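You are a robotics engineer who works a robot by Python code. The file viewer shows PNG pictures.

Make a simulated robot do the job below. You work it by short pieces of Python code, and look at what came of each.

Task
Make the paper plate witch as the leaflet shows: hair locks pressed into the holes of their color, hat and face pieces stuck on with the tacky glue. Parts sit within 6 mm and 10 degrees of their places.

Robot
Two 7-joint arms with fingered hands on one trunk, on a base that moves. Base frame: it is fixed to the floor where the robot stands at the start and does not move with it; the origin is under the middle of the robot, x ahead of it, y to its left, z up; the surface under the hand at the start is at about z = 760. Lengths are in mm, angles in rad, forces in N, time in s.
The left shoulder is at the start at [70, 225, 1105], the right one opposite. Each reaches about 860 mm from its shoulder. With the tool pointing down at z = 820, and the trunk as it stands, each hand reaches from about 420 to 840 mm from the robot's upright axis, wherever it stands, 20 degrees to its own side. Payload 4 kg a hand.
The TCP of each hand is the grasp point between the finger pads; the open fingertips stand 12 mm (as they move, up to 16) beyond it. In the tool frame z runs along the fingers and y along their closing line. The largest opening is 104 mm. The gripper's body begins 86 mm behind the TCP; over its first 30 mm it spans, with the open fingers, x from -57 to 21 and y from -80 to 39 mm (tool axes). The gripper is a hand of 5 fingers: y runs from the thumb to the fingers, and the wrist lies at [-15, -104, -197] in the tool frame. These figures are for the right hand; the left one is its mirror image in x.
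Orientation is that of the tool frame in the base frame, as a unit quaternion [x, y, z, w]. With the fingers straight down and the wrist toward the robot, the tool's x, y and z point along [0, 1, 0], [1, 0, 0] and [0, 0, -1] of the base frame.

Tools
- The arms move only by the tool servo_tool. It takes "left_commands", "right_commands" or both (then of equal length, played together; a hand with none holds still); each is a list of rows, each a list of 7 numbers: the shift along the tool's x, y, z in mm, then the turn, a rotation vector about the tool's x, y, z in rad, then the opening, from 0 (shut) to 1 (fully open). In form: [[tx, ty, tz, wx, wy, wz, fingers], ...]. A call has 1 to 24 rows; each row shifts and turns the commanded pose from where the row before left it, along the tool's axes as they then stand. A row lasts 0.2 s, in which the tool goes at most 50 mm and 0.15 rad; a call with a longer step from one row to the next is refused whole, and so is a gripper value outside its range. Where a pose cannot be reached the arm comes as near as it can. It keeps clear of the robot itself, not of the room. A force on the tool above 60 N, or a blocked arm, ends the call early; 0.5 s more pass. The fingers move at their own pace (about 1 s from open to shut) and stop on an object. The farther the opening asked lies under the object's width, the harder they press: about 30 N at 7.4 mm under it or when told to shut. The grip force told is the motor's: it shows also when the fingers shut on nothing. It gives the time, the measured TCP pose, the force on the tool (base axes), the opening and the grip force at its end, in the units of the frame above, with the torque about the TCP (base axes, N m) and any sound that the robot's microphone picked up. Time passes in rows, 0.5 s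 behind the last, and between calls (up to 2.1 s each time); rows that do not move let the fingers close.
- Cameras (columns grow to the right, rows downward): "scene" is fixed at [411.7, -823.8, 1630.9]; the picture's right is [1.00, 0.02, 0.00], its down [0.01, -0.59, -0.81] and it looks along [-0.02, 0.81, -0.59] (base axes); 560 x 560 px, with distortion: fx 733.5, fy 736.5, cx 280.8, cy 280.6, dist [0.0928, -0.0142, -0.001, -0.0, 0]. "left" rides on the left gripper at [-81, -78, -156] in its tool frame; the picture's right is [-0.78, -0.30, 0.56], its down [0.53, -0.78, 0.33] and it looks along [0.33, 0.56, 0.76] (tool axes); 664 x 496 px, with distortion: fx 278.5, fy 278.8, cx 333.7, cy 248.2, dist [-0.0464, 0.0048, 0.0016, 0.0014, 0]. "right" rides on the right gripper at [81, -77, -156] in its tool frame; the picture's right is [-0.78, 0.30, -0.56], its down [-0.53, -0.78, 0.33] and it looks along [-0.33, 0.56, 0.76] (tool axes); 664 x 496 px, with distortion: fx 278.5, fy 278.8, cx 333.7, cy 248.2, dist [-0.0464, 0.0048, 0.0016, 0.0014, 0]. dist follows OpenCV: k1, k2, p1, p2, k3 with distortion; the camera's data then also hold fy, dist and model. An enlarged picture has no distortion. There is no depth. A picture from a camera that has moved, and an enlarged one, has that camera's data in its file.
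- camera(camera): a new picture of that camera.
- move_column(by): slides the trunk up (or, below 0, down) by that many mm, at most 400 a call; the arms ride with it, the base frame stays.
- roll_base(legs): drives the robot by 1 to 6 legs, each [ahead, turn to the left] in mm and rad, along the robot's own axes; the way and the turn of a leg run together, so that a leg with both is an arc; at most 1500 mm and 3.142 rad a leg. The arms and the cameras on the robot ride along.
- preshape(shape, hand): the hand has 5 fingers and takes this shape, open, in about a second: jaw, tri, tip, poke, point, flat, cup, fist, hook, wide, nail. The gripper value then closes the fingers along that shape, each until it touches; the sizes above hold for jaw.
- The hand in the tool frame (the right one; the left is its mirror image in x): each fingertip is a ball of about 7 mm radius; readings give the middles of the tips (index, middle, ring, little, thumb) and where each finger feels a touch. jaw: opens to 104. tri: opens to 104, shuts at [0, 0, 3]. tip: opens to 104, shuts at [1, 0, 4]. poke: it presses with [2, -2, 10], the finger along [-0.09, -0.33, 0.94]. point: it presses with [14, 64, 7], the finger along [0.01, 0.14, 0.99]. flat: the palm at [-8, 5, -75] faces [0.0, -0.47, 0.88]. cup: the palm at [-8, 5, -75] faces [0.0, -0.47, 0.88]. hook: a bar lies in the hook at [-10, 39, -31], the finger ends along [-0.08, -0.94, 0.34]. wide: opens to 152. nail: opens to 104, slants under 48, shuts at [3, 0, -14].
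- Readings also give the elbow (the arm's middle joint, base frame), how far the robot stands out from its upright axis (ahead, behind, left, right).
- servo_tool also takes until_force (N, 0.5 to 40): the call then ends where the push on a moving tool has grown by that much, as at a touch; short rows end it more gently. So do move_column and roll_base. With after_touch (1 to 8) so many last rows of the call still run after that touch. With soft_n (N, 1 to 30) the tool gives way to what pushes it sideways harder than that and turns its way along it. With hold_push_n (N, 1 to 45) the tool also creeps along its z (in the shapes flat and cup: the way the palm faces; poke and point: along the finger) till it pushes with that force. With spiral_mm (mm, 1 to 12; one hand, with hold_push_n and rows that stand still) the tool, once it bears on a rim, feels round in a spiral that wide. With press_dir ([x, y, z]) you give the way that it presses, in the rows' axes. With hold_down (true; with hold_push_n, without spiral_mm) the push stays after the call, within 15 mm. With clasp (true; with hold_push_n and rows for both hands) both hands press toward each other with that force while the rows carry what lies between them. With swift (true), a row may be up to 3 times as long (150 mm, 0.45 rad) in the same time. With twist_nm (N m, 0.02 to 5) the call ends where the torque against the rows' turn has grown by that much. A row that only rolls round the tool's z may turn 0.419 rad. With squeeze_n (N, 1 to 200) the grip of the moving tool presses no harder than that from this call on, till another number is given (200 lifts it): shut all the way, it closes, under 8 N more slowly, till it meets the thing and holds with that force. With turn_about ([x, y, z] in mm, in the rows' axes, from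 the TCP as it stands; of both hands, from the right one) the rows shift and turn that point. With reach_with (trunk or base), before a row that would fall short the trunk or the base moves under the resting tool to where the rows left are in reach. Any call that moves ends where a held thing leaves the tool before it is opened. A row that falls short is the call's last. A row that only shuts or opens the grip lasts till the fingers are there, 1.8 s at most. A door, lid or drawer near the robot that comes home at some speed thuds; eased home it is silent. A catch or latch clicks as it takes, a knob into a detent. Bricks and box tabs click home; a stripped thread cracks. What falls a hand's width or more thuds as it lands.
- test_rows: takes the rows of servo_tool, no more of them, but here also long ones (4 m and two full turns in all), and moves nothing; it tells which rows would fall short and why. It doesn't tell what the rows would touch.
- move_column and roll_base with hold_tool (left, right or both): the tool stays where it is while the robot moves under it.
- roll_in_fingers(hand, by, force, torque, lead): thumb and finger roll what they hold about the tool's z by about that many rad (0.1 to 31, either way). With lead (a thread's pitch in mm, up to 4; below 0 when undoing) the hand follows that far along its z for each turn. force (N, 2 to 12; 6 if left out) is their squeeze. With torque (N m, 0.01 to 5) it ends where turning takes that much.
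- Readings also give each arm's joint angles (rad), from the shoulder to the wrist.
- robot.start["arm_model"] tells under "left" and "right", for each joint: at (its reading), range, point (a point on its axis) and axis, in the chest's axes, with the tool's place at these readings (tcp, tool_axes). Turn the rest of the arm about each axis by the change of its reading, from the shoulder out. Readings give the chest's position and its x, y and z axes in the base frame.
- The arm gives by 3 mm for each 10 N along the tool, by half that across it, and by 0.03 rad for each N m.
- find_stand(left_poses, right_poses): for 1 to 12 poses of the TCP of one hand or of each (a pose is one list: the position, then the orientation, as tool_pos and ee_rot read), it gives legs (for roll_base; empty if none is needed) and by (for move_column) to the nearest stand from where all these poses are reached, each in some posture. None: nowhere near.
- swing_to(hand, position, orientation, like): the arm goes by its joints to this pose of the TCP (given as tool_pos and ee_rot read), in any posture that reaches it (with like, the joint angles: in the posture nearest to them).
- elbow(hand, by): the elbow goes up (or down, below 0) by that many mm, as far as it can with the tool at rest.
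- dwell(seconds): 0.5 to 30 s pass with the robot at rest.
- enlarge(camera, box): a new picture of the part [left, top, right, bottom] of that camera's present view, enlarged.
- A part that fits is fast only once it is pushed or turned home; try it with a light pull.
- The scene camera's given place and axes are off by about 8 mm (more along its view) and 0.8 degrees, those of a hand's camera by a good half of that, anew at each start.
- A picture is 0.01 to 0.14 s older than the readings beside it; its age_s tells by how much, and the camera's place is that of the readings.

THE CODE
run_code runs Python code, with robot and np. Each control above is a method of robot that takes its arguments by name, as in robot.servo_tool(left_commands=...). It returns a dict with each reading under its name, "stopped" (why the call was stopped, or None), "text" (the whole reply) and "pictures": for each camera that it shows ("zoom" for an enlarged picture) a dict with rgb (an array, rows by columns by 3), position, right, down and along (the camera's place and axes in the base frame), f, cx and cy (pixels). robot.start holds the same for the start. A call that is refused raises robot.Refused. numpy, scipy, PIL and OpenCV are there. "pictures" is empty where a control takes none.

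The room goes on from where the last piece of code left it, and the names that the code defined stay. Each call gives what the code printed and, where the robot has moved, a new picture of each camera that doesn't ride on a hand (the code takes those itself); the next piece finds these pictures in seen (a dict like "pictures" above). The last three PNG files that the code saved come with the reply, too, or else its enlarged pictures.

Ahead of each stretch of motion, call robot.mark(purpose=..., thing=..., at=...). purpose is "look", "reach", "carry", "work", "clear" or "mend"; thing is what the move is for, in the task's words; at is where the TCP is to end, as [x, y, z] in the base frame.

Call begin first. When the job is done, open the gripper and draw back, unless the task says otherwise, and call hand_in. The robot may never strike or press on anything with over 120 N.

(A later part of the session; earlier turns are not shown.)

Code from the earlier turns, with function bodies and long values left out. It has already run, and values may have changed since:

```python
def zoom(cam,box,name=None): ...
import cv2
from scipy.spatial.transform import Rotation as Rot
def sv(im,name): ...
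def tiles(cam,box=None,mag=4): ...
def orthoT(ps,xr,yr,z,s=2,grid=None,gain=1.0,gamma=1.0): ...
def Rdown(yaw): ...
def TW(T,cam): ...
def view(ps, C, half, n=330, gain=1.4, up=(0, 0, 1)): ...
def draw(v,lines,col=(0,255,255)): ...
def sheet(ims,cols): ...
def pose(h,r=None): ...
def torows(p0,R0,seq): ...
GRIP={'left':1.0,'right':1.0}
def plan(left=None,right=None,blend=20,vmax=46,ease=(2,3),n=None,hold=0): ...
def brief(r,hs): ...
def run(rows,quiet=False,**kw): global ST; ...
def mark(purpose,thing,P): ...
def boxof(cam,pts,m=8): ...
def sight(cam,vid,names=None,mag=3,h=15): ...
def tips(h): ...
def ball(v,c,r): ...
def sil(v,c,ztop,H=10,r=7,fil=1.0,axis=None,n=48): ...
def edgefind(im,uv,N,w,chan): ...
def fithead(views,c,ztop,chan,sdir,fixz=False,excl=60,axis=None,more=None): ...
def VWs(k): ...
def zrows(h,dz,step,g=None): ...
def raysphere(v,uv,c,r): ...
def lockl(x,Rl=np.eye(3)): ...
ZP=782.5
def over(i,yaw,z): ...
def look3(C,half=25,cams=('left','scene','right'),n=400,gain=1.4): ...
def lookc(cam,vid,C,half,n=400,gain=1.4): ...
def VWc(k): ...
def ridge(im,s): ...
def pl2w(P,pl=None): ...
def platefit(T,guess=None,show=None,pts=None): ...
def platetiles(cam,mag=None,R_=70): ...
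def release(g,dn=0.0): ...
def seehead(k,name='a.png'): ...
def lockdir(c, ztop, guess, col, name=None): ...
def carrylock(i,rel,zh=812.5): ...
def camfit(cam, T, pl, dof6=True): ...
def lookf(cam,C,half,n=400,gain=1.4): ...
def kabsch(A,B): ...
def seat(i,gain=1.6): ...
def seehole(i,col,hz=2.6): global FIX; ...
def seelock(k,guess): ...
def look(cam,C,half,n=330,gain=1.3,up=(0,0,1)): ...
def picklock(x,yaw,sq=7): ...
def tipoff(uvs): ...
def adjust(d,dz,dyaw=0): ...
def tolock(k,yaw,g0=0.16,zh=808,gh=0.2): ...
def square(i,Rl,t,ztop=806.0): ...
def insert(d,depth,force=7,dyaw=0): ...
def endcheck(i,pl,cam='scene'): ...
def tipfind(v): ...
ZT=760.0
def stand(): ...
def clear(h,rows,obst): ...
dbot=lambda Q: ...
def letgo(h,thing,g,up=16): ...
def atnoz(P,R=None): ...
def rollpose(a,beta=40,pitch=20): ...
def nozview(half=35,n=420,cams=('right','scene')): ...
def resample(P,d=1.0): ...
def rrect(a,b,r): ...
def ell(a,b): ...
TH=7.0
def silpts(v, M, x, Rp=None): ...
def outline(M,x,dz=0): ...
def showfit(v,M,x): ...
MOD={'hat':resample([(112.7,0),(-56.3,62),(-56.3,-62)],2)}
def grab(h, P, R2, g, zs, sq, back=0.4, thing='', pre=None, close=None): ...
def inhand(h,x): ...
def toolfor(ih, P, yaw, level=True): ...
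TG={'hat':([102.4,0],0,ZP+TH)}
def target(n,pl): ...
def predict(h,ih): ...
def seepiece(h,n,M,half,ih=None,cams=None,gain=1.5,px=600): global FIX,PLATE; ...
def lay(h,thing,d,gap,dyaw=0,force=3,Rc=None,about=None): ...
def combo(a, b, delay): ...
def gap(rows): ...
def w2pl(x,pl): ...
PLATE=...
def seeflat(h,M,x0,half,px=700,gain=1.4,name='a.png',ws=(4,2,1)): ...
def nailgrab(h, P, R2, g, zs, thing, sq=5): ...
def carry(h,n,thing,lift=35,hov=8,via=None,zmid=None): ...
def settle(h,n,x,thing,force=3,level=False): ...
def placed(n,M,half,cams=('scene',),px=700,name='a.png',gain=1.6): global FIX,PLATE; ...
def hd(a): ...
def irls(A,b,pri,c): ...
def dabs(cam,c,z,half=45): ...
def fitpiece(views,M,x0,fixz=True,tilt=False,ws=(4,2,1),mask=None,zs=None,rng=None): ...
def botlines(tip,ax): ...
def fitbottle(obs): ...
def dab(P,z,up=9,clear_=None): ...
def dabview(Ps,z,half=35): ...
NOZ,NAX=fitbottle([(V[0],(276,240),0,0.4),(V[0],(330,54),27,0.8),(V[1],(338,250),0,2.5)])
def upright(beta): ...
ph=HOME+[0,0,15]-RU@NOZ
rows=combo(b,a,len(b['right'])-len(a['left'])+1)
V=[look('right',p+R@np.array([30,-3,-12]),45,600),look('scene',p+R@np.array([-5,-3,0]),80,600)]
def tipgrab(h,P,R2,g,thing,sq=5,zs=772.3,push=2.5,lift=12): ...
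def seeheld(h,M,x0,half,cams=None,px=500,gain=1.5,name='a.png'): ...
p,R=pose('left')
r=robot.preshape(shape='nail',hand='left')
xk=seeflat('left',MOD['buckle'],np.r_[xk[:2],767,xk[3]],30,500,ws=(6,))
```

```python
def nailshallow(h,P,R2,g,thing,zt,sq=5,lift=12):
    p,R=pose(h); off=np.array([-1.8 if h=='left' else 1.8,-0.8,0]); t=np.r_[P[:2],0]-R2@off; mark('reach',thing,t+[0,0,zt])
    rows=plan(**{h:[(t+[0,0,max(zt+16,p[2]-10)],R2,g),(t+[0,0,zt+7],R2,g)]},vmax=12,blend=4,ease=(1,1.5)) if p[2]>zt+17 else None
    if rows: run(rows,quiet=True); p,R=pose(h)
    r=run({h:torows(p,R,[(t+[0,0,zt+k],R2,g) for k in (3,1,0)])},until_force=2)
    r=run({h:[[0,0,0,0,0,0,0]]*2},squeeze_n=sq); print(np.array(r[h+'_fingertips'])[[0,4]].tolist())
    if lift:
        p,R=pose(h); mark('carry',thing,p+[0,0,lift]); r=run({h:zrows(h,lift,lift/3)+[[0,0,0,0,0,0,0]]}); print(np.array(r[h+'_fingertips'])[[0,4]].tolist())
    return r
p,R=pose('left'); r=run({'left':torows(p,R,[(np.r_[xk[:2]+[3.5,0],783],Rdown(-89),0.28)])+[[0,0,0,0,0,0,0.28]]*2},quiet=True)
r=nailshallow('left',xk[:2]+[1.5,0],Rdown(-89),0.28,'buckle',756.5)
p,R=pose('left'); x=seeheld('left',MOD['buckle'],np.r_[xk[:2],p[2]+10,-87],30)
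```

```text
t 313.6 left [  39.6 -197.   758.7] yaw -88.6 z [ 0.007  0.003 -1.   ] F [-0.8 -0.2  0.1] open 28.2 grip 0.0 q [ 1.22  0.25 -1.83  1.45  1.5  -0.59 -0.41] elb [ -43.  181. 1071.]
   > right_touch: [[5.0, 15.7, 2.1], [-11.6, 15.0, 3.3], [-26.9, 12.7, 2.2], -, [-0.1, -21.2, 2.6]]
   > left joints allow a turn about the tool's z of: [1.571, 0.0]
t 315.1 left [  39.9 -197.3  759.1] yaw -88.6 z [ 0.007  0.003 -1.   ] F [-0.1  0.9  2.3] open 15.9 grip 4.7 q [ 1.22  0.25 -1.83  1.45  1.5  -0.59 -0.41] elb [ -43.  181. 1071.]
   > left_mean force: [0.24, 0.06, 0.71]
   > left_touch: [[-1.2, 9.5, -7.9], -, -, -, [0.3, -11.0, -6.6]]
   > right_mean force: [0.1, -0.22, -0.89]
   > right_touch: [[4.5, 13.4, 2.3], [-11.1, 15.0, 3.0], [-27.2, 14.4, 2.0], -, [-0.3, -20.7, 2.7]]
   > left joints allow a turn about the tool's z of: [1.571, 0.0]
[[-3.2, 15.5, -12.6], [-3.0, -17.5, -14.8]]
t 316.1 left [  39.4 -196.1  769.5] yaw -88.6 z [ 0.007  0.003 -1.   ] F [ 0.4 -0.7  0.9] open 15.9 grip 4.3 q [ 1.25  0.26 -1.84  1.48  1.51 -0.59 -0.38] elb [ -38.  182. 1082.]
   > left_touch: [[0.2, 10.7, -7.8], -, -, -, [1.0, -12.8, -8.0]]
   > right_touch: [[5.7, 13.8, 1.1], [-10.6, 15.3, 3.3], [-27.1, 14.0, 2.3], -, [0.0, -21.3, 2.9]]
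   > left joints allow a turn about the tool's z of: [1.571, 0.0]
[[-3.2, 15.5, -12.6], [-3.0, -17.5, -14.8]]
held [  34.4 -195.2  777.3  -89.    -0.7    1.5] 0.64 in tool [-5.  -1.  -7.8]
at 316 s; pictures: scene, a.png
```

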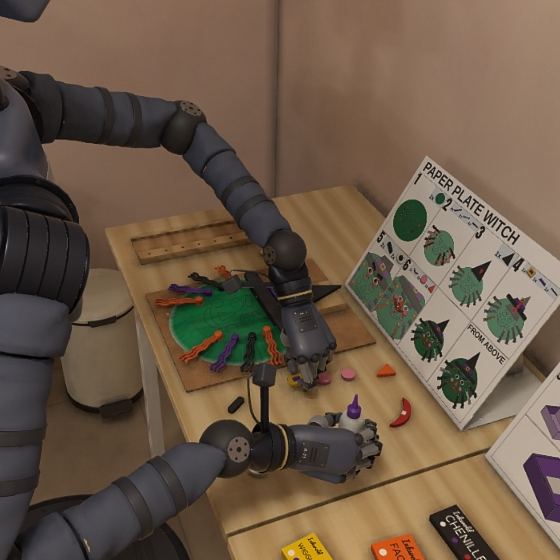

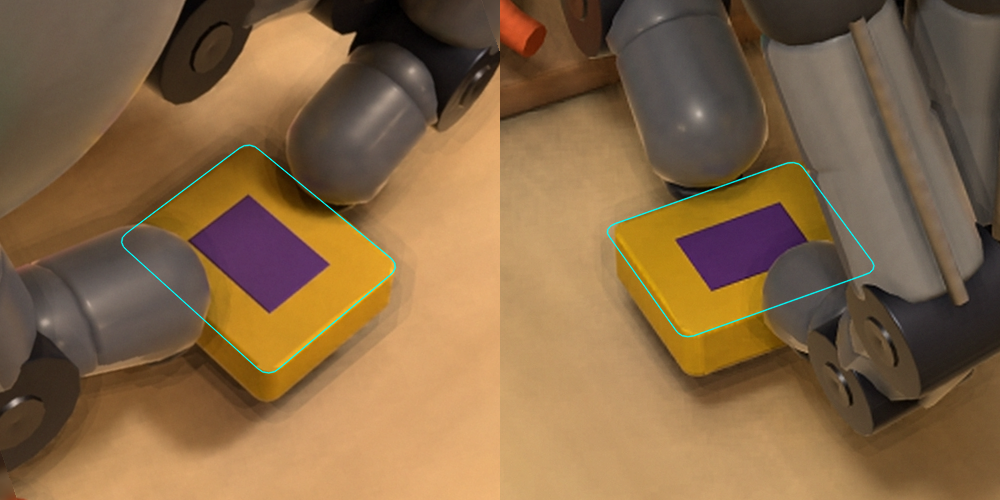

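```python
import inspect
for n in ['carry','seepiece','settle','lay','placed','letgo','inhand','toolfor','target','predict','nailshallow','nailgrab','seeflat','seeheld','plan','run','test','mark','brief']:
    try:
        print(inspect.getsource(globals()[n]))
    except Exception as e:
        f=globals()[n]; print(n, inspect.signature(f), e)
print(TG, x)
```

```text
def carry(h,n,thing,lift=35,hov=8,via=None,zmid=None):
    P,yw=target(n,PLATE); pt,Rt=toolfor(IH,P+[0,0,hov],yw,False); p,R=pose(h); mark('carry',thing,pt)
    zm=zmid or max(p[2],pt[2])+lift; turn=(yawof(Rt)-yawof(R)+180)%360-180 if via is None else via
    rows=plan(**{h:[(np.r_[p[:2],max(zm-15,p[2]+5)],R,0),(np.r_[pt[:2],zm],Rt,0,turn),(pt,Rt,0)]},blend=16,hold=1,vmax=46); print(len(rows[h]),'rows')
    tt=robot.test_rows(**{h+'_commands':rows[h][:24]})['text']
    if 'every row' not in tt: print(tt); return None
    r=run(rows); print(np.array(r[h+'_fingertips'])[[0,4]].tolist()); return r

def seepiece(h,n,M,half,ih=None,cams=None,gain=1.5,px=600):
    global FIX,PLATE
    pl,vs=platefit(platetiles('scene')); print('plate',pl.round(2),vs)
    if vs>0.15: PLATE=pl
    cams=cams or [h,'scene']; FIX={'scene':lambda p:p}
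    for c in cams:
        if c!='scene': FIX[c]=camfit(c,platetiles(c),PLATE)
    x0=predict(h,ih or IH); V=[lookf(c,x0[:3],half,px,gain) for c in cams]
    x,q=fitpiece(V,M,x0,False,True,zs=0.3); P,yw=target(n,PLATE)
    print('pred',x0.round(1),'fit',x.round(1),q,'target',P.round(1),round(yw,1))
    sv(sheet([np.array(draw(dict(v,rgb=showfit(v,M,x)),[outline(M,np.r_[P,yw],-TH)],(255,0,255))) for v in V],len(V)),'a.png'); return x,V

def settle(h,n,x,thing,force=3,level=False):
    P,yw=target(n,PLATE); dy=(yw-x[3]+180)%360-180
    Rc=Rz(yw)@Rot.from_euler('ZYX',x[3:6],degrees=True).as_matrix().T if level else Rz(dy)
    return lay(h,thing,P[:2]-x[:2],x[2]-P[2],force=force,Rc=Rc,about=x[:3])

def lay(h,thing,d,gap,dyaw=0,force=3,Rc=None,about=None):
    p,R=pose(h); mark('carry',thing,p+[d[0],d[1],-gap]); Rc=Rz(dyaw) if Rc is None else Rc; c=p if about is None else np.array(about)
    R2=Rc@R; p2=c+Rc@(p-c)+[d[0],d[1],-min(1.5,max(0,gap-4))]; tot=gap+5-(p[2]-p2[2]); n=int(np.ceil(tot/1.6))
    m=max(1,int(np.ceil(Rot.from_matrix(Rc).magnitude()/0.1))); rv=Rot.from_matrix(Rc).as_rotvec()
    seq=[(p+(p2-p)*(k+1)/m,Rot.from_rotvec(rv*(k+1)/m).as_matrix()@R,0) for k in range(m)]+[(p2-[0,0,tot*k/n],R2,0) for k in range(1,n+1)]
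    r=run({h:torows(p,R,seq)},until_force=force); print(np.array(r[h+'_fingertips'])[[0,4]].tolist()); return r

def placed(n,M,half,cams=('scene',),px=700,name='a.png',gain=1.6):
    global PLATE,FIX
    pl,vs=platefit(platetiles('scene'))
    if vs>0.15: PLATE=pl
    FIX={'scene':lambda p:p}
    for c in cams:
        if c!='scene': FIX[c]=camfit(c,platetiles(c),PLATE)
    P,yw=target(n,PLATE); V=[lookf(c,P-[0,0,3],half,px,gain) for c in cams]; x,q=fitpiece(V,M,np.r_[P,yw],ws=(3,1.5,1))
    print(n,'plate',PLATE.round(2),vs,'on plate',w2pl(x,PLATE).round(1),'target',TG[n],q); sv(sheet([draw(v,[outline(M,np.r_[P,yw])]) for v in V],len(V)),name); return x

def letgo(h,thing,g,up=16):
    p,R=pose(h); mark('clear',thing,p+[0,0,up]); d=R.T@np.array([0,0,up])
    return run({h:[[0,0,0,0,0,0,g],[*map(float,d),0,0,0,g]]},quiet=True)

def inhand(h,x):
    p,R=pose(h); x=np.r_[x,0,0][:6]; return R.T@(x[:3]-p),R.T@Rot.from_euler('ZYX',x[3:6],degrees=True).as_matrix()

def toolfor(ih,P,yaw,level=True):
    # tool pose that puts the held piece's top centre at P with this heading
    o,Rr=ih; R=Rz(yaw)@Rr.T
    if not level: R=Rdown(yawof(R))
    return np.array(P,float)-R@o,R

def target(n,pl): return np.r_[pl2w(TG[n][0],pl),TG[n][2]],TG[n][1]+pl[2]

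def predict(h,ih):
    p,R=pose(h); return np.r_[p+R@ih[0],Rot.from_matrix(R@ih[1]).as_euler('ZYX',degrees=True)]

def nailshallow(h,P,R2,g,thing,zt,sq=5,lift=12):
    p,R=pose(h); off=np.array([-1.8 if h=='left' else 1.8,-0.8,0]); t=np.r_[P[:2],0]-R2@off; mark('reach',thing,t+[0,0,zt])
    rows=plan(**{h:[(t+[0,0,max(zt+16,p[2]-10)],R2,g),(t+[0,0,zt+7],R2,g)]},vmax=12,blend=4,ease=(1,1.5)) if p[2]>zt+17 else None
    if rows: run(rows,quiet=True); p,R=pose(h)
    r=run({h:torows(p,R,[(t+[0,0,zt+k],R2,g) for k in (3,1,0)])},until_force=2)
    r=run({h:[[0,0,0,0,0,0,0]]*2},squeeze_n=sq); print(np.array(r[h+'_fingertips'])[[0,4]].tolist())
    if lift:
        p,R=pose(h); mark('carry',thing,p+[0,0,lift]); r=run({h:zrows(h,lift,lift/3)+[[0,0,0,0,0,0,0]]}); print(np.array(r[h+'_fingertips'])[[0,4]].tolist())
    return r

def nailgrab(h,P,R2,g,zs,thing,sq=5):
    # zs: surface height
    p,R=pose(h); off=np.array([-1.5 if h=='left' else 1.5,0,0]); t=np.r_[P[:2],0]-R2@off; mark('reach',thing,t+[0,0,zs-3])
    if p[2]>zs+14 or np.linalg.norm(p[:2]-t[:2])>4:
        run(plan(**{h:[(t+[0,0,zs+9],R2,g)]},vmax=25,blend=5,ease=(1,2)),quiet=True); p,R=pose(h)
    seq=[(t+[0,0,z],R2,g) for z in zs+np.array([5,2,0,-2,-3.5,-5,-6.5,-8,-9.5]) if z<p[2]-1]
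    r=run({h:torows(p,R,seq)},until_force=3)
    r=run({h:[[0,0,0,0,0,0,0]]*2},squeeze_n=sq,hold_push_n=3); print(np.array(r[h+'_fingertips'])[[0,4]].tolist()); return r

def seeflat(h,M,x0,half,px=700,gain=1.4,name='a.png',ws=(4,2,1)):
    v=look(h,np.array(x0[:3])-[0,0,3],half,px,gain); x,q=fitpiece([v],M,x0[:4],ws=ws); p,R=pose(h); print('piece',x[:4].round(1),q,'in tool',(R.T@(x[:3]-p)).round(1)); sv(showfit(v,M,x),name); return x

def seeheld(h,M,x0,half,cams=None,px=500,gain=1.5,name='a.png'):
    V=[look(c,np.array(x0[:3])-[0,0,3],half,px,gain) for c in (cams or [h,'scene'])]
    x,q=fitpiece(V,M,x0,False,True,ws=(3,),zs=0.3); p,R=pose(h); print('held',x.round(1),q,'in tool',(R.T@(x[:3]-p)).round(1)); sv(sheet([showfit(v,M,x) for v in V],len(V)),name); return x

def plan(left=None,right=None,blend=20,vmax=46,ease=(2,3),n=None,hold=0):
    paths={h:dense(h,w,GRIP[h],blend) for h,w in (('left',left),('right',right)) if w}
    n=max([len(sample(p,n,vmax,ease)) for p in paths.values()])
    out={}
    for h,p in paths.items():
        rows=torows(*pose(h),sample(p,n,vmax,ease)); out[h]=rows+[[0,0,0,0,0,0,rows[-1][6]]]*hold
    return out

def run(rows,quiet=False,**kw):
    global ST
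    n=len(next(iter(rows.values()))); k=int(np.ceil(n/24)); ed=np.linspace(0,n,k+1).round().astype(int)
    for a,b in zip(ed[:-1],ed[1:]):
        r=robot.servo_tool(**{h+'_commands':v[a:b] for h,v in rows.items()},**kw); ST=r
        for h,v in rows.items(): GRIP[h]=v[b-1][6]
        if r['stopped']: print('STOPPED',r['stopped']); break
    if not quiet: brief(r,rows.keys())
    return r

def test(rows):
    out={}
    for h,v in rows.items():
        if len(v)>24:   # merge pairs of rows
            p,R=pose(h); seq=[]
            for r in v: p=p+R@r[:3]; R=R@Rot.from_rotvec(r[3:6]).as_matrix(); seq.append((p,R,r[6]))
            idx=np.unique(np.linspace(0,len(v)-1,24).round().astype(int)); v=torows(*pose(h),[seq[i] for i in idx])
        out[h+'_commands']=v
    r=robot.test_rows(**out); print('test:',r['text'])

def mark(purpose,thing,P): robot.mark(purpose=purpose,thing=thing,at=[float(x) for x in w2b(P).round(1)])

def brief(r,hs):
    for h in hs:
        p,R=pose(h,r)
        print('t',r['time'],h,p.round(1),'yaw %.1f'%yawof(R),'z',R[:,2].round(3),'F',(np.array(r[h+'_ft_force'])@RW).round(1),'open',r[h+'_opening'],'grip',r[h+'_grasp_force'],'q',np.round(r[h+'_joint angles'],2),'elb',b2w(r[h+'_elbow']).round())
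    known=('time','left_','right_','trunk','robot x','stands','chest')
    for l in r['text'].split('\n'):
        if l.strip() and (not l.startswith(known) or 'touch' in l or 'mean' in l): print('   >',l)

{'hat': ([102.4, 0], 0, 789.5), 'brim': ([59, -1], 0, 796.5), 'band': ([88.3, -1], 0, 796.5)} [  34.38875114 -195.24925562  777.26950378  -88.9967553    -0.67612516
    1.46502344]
at 316 s; pictures: none, as the robot has not moved
```

```python
print(pose('left'),pose('right'))
x=seeheld('left',MOD['buckle'],x,40)
TG['buckle']=([88,-1],0,ZP+3*TH)
IH=inhand('left',x); print(IH)
r=robot.camera('scene'); sv(r['pictures']['scene']['rgb'],'b.png')
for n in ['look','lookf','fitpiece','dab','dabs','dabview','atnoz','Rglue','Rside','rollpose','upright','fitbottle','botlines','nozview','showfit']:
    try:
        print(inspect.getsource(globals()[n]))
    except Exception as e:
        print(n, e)
```

```text
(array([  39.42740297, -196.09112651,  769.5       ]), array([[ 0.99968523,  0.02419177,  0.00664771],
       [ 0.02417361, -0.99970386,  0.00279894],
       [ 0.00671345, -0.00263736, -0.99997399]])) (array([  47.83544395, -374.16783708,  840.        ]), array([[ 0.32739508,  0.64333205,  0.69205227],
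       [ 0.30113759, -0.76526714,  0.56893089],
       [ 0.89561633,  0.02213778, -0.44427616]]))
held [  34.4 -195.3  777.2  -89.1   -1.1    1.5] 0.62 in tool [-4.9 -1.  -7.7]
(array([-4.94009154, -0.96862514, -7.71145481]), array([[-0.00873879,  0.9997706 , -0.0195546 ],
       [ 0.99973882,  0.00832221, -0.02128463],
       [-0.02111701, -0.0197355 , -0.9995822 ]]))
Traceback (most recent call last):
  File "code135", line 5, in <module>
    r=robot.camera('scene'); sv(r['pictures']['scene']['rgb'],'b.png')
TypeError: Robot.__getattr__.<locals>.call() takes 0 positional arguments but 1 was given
at 316 s; pictures: a.png
```

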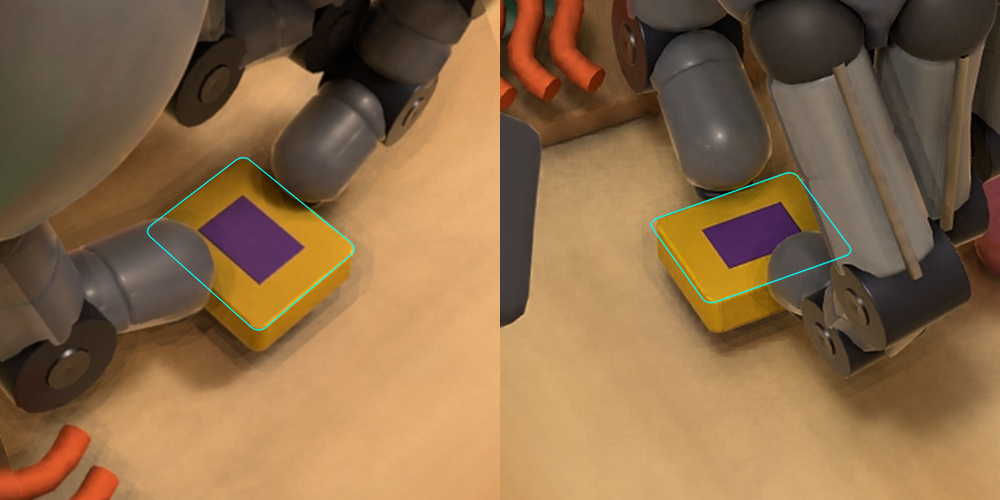

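```python
r=robot.camera(camera='scene'); sv(r['pictures']['scene']['rgb'],'b.png')
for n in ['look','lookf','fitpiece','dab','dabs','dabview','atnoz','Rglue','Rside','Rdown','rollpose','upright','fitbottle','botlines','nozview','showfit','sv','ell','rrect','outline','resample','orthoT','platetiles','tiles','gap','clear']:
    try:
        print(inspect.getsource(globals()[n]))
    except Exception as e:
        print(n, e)
```

```text
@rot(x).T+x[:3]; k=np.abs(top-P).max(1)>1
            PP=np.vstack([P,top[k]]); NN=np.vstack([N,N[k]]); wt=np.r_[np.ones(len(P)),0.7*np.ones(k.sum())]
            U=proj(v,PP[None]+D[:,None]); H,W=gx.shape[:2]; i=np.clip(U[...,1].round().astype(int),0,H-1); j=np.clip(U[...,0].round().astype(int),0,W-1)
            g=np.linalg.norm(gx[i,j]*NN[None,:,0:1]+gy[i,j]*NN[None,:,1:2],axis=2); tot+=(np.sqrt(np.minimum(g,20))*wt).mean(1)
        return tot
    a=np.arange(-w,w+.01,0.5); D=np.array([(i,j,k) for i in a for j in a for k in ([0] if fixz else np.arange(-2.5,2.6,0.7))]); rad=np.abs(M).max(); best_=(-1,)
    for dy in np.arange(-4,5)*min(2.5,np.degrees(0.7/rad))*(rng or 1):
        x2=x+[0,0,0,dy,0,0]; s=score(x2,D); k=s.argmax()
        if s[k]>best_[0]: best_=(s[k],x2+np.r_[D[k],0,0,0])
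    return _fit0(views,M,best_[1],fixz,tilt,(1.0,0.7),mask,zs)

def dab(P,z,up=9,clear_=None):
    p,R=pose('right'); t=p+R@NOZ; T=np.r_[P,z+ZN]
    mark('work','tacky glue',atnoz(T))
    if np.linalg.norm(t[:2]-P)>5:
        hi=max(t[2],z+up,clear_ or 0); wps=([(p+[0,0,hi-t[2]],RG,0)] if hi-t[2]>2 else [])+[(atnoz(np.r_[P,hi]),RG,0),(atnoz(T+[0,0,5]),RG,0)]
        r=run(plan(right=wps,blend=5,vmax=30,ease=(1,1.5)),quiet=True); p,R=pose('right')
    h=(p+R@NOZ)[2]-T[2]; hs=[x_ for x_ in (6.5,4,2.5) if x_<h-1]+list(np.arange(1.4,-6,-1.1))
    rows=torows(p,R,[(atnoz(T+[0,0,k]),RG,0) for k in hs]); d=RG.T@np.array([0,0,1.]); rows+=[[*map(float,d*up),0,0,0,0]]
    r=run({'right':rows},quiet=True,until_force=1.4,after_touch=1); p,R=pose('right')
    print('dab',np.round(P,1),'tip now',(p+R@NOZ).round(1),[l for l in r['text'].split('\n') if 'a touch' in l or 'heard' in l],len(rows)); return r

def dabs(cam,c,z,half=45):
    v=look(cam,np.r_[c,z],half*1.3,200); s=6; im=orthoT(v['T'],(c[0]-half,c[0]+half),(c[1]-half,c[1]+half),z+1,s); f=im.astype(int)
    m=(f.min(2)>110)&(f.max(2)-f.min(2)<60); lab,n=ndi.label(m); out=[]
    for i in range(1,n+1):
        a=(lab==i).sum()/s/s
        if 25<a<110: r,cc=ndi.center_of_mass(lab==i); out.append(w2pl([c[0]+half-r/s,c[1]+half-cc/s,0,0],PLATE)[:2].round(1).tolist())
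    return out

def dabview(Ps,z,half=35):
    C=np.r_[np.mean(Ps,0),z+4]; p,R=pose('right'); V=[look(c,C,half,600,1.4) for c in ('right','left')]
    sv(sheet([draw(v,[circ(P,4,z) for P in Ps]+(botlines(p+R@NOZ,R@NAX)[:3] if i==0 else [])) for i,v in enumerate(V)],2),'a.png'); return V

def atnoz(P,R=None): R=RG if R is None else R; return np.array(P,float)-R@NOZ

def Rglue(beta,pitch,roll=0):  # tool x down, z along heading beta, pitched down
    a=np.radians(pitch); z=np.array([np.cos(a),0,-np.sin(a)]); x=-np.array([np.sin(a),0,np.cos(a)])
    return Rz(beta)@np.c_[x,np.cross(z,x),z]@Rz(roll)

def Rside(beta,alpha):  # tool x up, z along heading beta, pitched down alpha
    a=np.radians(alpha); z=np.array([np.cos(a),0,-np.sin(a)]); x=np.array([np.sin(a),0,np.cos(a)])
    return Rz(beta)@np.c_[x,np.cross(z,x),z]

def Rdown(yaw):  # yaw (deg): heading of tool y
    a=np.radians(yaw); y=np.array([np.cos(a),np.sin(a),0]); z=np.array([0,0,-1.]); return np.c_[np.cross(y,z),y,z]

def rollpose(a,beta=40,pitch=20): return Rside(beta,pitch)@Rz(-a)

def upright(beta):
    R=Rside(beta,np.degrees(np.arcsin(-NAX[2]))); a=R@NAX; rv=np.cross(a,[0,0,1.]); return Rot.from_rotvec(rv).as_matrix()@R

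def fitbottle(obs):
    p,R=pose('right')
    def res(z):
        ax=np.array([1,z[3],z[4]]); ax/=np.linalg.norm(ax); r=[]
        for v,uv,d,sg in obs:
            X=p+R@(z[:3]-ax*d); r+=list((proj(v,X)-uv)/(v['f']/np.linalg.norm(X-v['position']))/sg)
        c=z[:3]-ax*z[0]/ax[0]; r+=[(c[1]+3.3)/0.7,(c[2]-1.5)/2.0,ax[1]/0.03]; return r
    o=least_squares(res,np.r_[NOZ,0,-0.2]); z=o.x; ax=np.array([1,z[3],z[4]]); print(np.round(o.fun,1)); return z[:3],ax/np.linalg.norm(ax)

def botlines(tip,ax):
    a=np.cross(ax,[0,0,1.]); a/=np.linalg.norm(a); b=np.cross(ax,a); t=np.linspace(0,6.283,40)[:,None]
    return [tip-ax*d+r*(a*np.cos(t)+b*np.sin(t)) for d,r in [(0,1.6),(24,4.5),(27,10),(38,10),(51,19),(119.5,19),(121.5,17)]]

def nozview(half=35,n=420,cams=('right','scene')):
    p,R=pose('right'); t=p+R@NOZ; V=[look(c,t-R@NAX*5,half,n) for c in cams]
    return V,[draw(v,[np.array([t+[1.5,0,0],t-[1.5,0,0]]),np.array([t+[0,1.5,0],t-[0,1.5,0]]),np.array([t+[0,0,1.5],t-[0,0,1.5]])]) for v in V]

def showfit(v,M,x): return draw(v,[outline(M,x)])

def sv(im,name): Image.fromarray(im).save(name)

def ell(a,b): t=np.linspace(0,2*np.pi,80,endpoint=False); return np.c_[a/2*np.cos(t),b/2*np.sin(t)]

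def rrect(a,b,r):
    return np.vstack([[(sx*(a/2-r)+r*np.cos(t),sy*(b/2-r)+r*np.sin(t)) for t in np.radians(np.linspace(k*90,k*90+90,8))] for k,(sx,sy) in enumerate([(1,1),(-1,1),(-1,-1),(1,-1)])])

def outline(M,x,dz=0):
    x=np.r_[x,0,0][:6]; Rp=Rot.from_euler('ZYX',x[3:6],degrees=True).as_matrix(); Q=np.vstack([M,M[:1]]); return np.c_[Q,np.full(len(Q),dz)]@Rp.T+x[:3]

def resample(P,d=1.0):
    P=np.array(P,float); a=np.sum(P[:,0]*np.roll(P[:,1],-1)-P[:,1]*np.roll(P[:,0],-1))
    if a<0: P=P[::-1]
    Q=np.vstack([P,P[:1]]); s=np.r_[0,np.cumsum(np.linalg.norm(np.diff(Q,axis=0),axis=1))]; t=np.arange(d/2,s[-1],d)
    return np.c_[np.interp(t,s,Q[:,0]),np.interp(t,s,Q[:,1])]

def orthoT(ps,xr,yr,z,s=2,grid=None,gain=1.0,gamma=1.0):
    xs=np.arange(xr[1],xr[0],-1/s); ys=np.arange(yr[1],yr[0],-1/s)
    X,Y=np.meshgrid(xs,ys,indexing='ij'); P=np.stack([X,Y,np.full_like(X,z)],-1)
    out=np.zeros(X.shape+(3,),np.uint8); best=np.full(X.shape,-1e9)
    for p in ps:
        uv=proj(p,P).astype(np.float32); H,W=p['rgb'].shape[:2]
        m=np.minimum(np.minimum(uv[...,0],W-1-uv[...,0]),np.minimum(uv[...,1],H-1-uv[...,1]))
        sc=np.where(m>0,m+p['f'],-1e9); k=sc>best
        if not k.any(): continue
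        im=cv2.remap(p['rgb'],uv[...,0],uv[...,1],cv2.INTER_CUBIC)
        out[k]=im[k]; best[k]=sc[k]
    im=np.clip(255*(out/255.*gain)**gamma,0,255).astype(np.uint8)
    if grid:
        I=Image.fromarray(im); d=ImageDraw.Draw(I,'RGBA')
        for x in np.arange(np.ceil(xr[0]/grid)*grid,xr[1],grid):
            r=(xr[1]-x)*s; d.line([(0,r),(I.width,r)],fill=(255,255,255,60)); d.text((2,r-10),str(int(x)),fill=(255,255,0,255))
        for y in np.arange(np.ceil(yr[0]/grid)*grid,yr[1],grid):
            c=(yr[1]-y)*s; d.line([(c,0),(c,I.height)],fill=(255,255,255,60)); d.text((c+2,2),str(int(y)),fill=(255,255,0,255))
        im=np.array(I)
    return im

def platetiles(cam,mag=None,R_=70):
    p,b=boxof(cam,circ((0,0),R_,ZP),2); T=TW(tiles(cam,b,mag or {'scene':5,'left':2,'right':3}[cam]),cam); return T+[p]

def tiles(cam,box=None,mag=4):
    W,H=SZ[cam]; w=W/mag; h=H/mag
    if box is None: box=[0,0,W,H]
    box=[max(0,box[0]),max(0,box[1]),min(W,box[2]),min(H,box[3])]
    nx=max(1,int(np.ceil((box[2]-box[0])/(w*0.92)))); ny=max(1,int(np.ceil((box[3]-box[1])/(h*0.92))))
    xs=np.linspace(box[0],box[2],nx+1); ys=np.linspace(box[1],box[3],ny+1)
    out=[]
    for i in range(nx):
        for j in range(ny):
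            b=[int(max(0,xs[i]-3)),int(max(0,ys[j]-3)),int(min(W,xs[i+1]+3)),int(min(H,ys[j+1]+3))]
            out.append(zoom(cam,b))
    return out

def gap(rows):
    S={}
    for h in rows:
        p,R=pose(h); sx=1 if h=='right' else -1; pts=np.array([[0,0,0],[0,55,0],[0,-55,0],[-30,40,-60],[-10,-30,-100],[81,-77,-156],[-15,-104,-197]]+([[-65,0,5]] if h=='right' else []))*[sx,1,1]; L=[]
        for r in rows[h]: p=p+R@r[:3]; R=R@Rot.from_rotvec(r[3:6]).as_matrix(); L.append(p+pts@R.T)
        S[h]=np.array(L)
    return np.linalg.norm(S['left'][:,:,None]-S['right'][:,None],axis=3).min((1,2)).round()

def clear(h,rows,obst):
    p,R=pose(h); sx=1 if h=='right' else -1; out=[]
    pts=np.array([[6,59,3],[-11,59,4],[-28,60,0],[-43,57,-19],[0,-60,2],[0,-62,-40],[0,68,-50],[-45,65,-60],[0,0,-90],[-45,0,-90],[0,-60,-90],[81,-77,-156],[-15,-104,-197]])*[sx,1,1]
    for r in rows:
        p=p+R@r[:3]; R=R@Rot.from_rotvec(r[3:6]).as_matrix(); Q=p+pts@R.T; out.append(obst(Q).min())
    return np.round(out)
at 316 s; pictures: b.png
```

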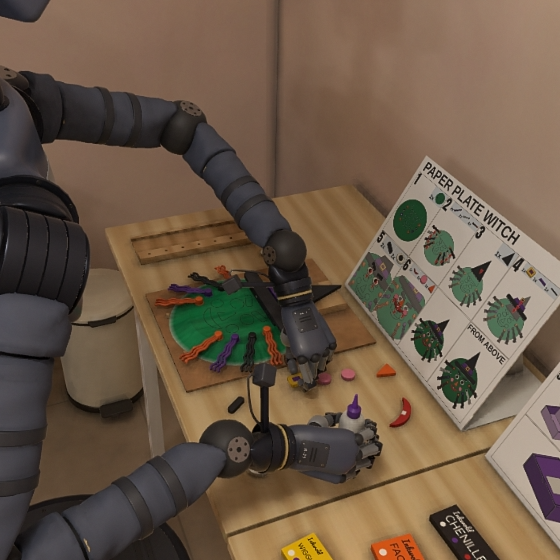

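```python
r=carry('left','buckle','buckle',lift=24)
x,V=seepiece('left','buckle',MOD['buckle'],35)
```

```text
16 rows
t 319.5 left [ 90.3   5.  803.3] yaw 0.7 z [-0.006  0.001 -1.   ] F [-0.4 -0.5 -0.7] open 15.9 grip 4.8 q [ 1.08  0.68 -1.6   1.94  0.44 -1.29  1.48] elb [-106.  308. 1061.]
   > left_touch: [[0.8, 9.7, -8.2], -, -, -, [1.0, -11.9, -6.8]]
   > right_touch: [[5.5, 13.9, 1.1], [-11.0, 14.6, 3.2], [-27.7, 13.8, 1.5], -, [0.2, -20.4, 3.4]]
   > left joints allow a turn about the tool's z of: [1.047, -1.745]
[[-3.2, 15.5, -12.6], [-3.0, -17.5, -14.8]]
plate [1.97 4.44 1.16] 0.76
left plate seen at offset [-0.71 -0.36 -0.02 -0.75] vis 0.48
pred [ 89.4   0.  811.    0.2  -0.9   1.2] fit [ 89.7  -0.6 813.8   0.5   0.7   2.8] 0.79 target [ 90.    5.2 803.5] 1.2
at 320 s; pictures: scene, a.png
```

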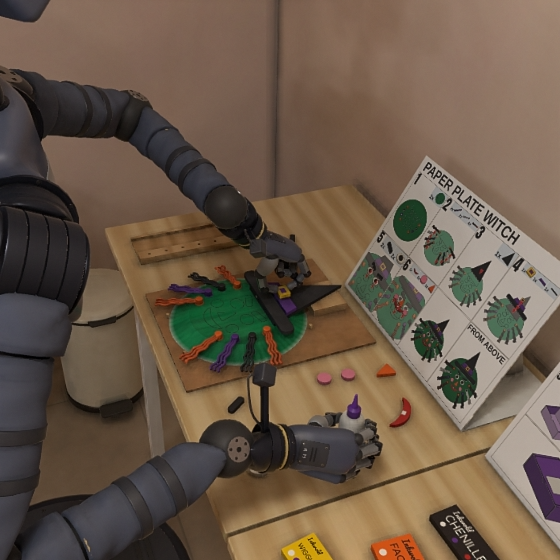

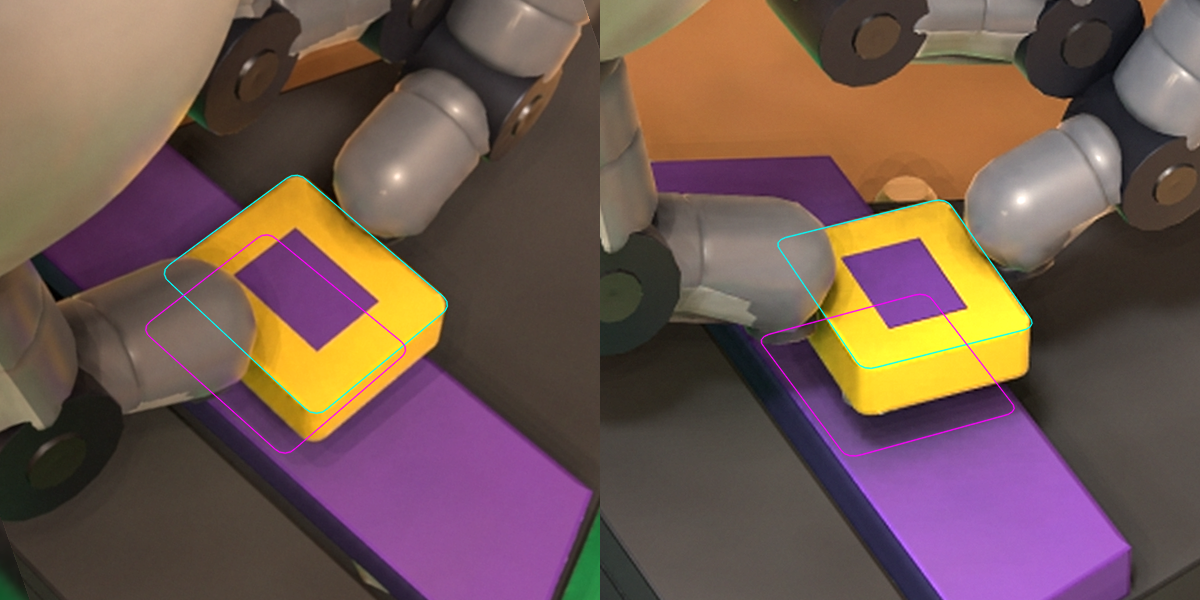

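```python
T=TW(tiles('scene',[130,230,400,420],5),'scene')
im=orthoT(T,(-150,200),(-220,200),ZP,2.5,grid=50,gain=1.4); sv(im,'a.png')
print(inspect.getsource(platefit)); print(PLATE)
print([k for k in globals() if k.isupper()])
```

```text
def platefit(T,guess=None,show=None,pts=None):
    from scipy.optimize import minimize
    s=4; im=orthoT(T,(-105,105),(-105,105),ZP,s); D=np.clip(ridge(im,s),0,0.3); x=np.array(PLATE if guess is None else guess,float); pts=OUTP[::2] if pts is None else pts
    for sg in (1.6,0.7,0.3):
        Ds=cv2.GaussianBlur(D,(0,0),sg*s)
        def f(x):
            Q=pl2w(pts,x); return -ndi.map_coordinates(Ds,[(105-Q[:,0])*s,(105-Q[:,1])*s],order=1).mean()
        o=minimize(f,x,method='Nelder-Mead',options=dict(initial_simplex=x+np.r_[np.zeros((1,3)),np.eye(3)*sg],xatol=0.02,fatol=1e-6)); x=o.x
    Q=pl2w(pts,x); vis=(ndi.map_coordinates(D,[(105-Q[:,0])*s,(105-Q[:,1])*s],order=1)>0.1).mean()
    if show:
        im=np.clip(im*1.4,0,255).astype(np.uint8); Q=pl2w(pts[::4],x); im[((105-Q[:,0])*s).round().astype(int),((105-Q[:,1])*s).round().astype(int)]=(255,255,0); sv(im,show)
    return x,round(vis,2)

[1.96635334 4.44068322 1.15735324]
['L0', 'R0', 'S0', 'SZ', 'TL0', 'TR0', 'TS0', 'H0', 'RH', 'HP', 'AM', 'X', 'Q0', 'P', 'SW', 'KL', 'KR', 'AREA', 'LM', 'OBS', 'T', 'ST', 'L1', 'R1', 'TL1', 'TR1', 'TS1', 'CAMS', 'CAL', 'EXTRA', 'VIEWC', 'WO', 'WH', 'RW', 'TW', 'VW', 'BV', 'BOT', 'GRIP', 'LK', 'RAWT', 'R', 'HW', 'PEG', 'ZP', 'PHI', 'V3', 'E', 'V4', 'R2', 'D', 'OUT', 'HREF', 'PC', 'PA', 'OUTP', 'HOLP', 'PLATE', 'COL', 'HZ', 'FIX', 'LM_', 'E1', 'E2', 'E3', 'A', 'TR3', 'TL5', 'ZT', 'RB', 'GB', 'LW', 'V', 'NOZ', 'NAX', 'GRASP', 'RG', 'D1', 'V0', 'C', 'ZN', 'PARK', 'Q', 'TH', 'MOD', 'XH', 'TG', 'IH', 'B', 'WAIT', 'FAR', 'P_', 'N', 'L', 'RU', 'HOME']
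at 320 s; pictures: a.png
```

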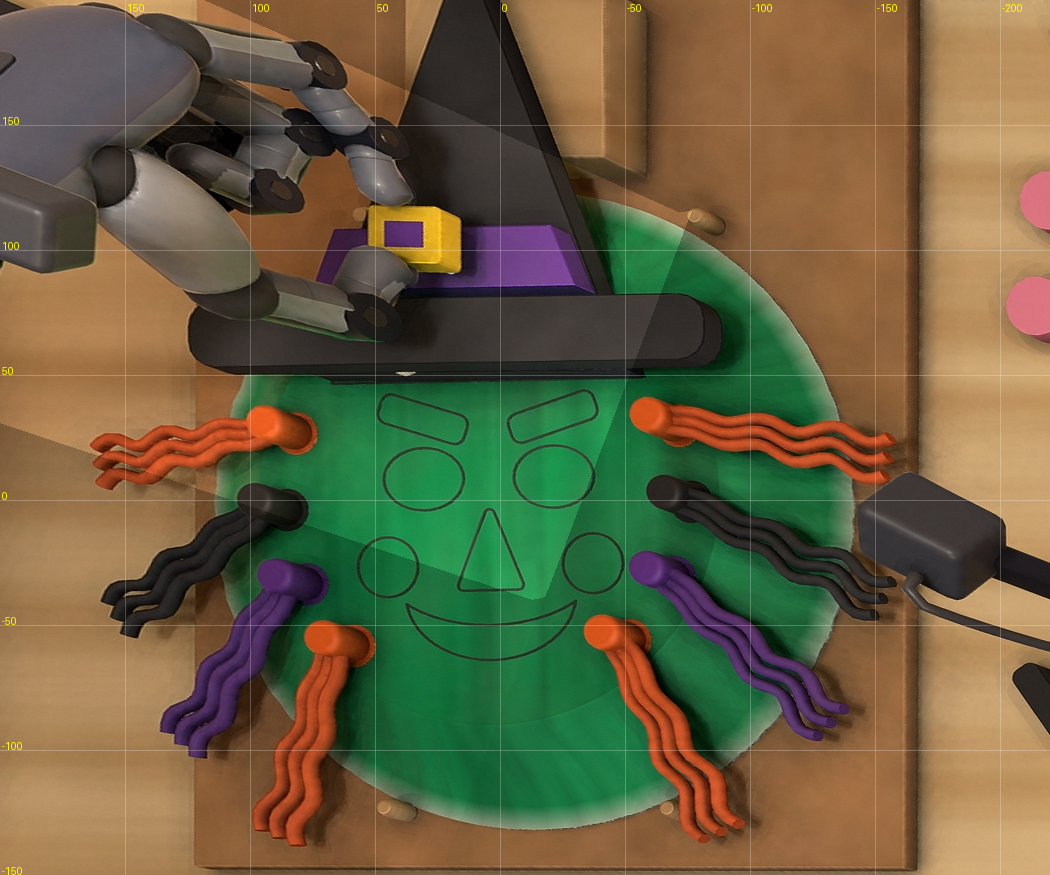

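```python
r=settle('left','buckle',x,'buckle',force=2.5)
x,V=seepiece('left','buckle',MOD['buckle'],35)
```

```text
STOPPED stopped in row 7 (left hand): the force on the tool changed by as much as was asked; the commanded pose now lies on the row's line, as far along as the tool got
t 321.6 left [ 91.7  10.3 795.6] yaw 1.4 z [-0.006 -0.002 -1.   ] F [-0.5  0.6  0.2] open 16.5 grip 5.3 q [ 1.06  0.68 -1.6   1.93  0.42 -1.28  1.48] elb [-112.  309. 1058.]
   > left_touch: [[1.1, 9.6, -7.9], -, -, -, [0.1, -12.3, -7.2]]
   > right_touch: [[5.2, 14.0, 1.8], [-11.2, 15.0, 3.8], [-27.1, 14.1, 1.6], -, [0.3, -21.0, 3.0]]
   > left joints allow a turn about the tool's z of: [1.047, -1.92]
   > stopped in row 7 (left hand): the force on the tool changed by as much as was asked; the commanded pose now lies on the row's line, as far along as the tool got
[[-3.2, 15.5, -12.6], [-3.0, -17.5, -14.8]]
plate [2.2  4.11 1.26] 0.76
left plate seen at offset [-1.28 -0.66 -0.11 -0.19] vis 0.51
pred [ 90.9   5.4 803.3   0.9  -0.9   1. ] fit [ 89.6   4.7 804.2   1.1   0.7   2.2] 0.8 target [ 90.2   5.  803.5] 1.3
at 322 s; pictures: scene, a.png
```

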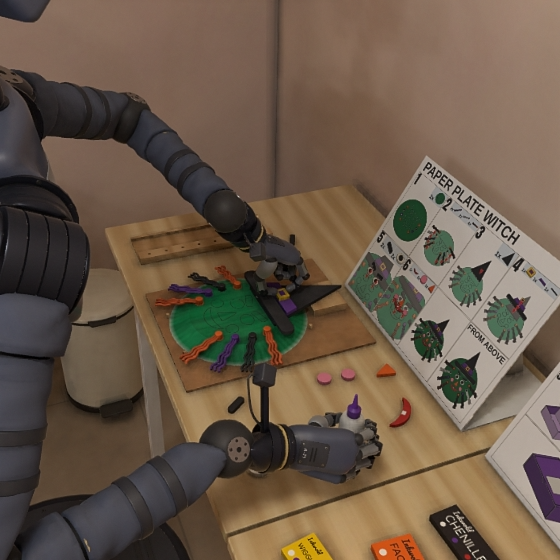

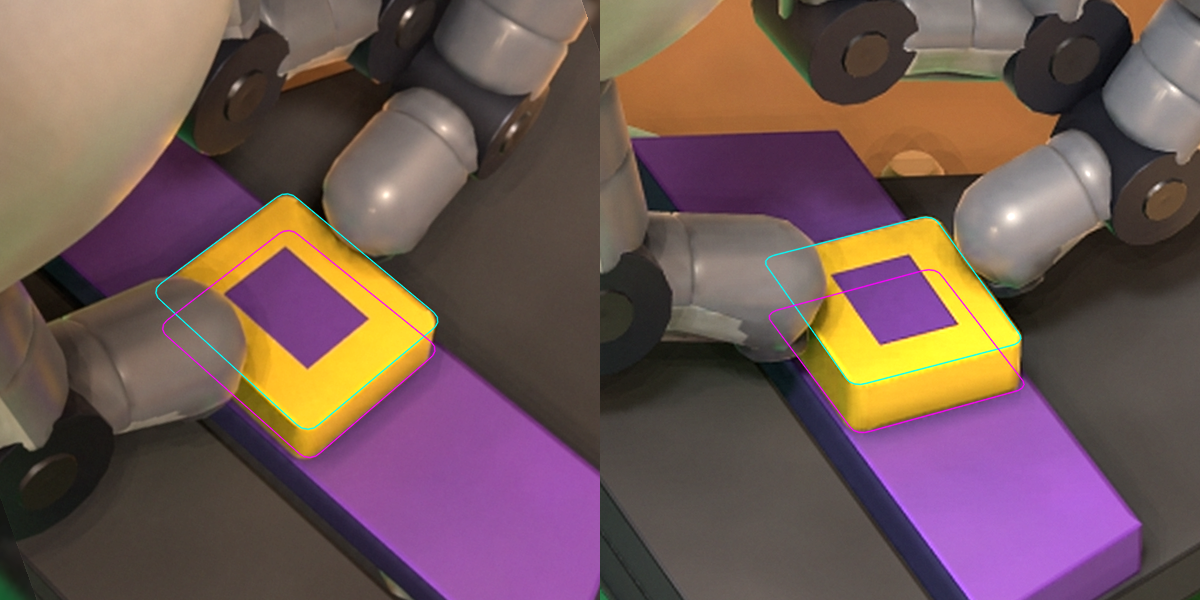

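```python
r=letgo('left','buckle',0.27,up=18)
brief(r,['left'])
xb=placed('buckle',MOD['buckle'],40,cams=('left','scene'),px=550)
```

```text
t 323.1 left [ 89.1  10.8 813.7] yaw 1.6 z [-0.005  0.004 -1.   ] F [ 0.4 -0.7 -0.5] open 28.3 grip 0.2 q [ 1.09  0.7  -1.58  1.97  0.46 -1.32  1.47] elb [-110.  312. 1066.]
   > right_touch: [[5.2, 14.4, 2.1], [-10.3, 15.4, 2.9], [-25.8, 14.1, 1.3], -, [1.0, -20.9, 3.4]]
   > left joints allow a turn about the tool's z of: [1.047, -1.745]
left plate seen at offset [-0.78  0.06 -0.03  0.32] vis 0.53
buckle plate [2.24 4.04 1.24] 0.75 on plate [ 88.1  -0.6 803.5  -2. ] target ([88, -1], 0, 803.5) 0.82
at 323 s; pictures: scene, a.png
```

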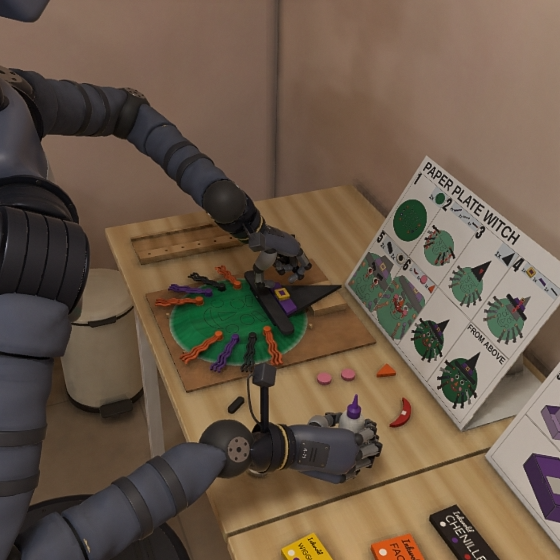

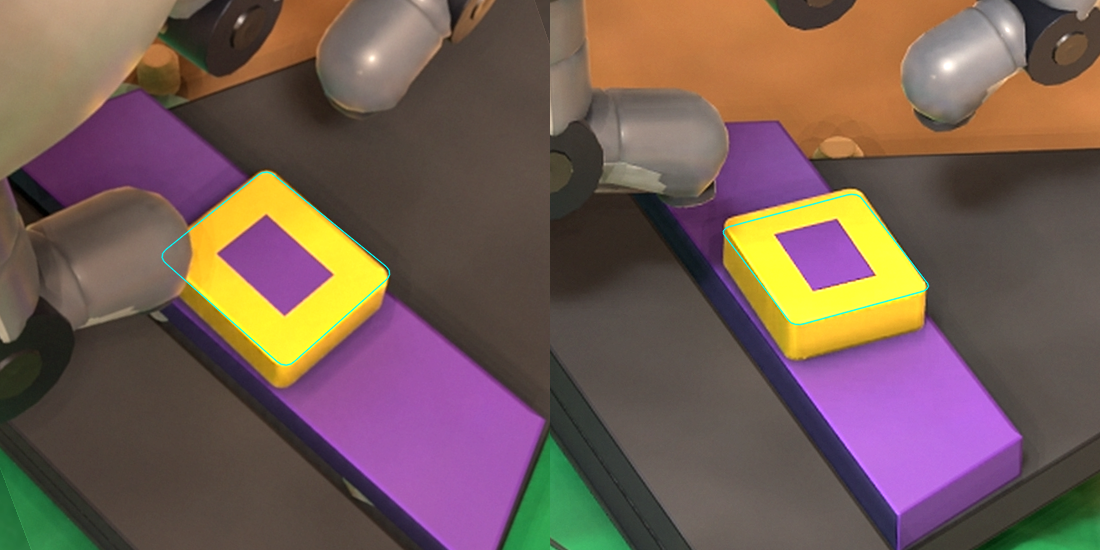

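```python
z1=zoom('scene',[340,240,430,345]); z2=zoom('scene',[405,305,505,415]); 
sv(sheet([cv2.resize(z1['rgb'],(700,817)),cv2.resize(z2['rgb'],(743,817))],2) if False else np.hstack([cv2.resize(z1['rgb'],(700,817)),cv2.resize(z2['rgb'],(743,817))]),'a.png')
T=TW(tiles('scene',[100,170,470,500],4),'scene')
im=orthoT(T,(-170,260),(-420,330),ZT+7,1.7,grid=50,gain=1.3); sv(im,'b.png')
v=view('left') if False else robot.camera(camera='left')['pictures']['left']; sv(v['rgb'],'c.png')
```

```text
at 323 s; pictures: a.png, b.png, c.png
```

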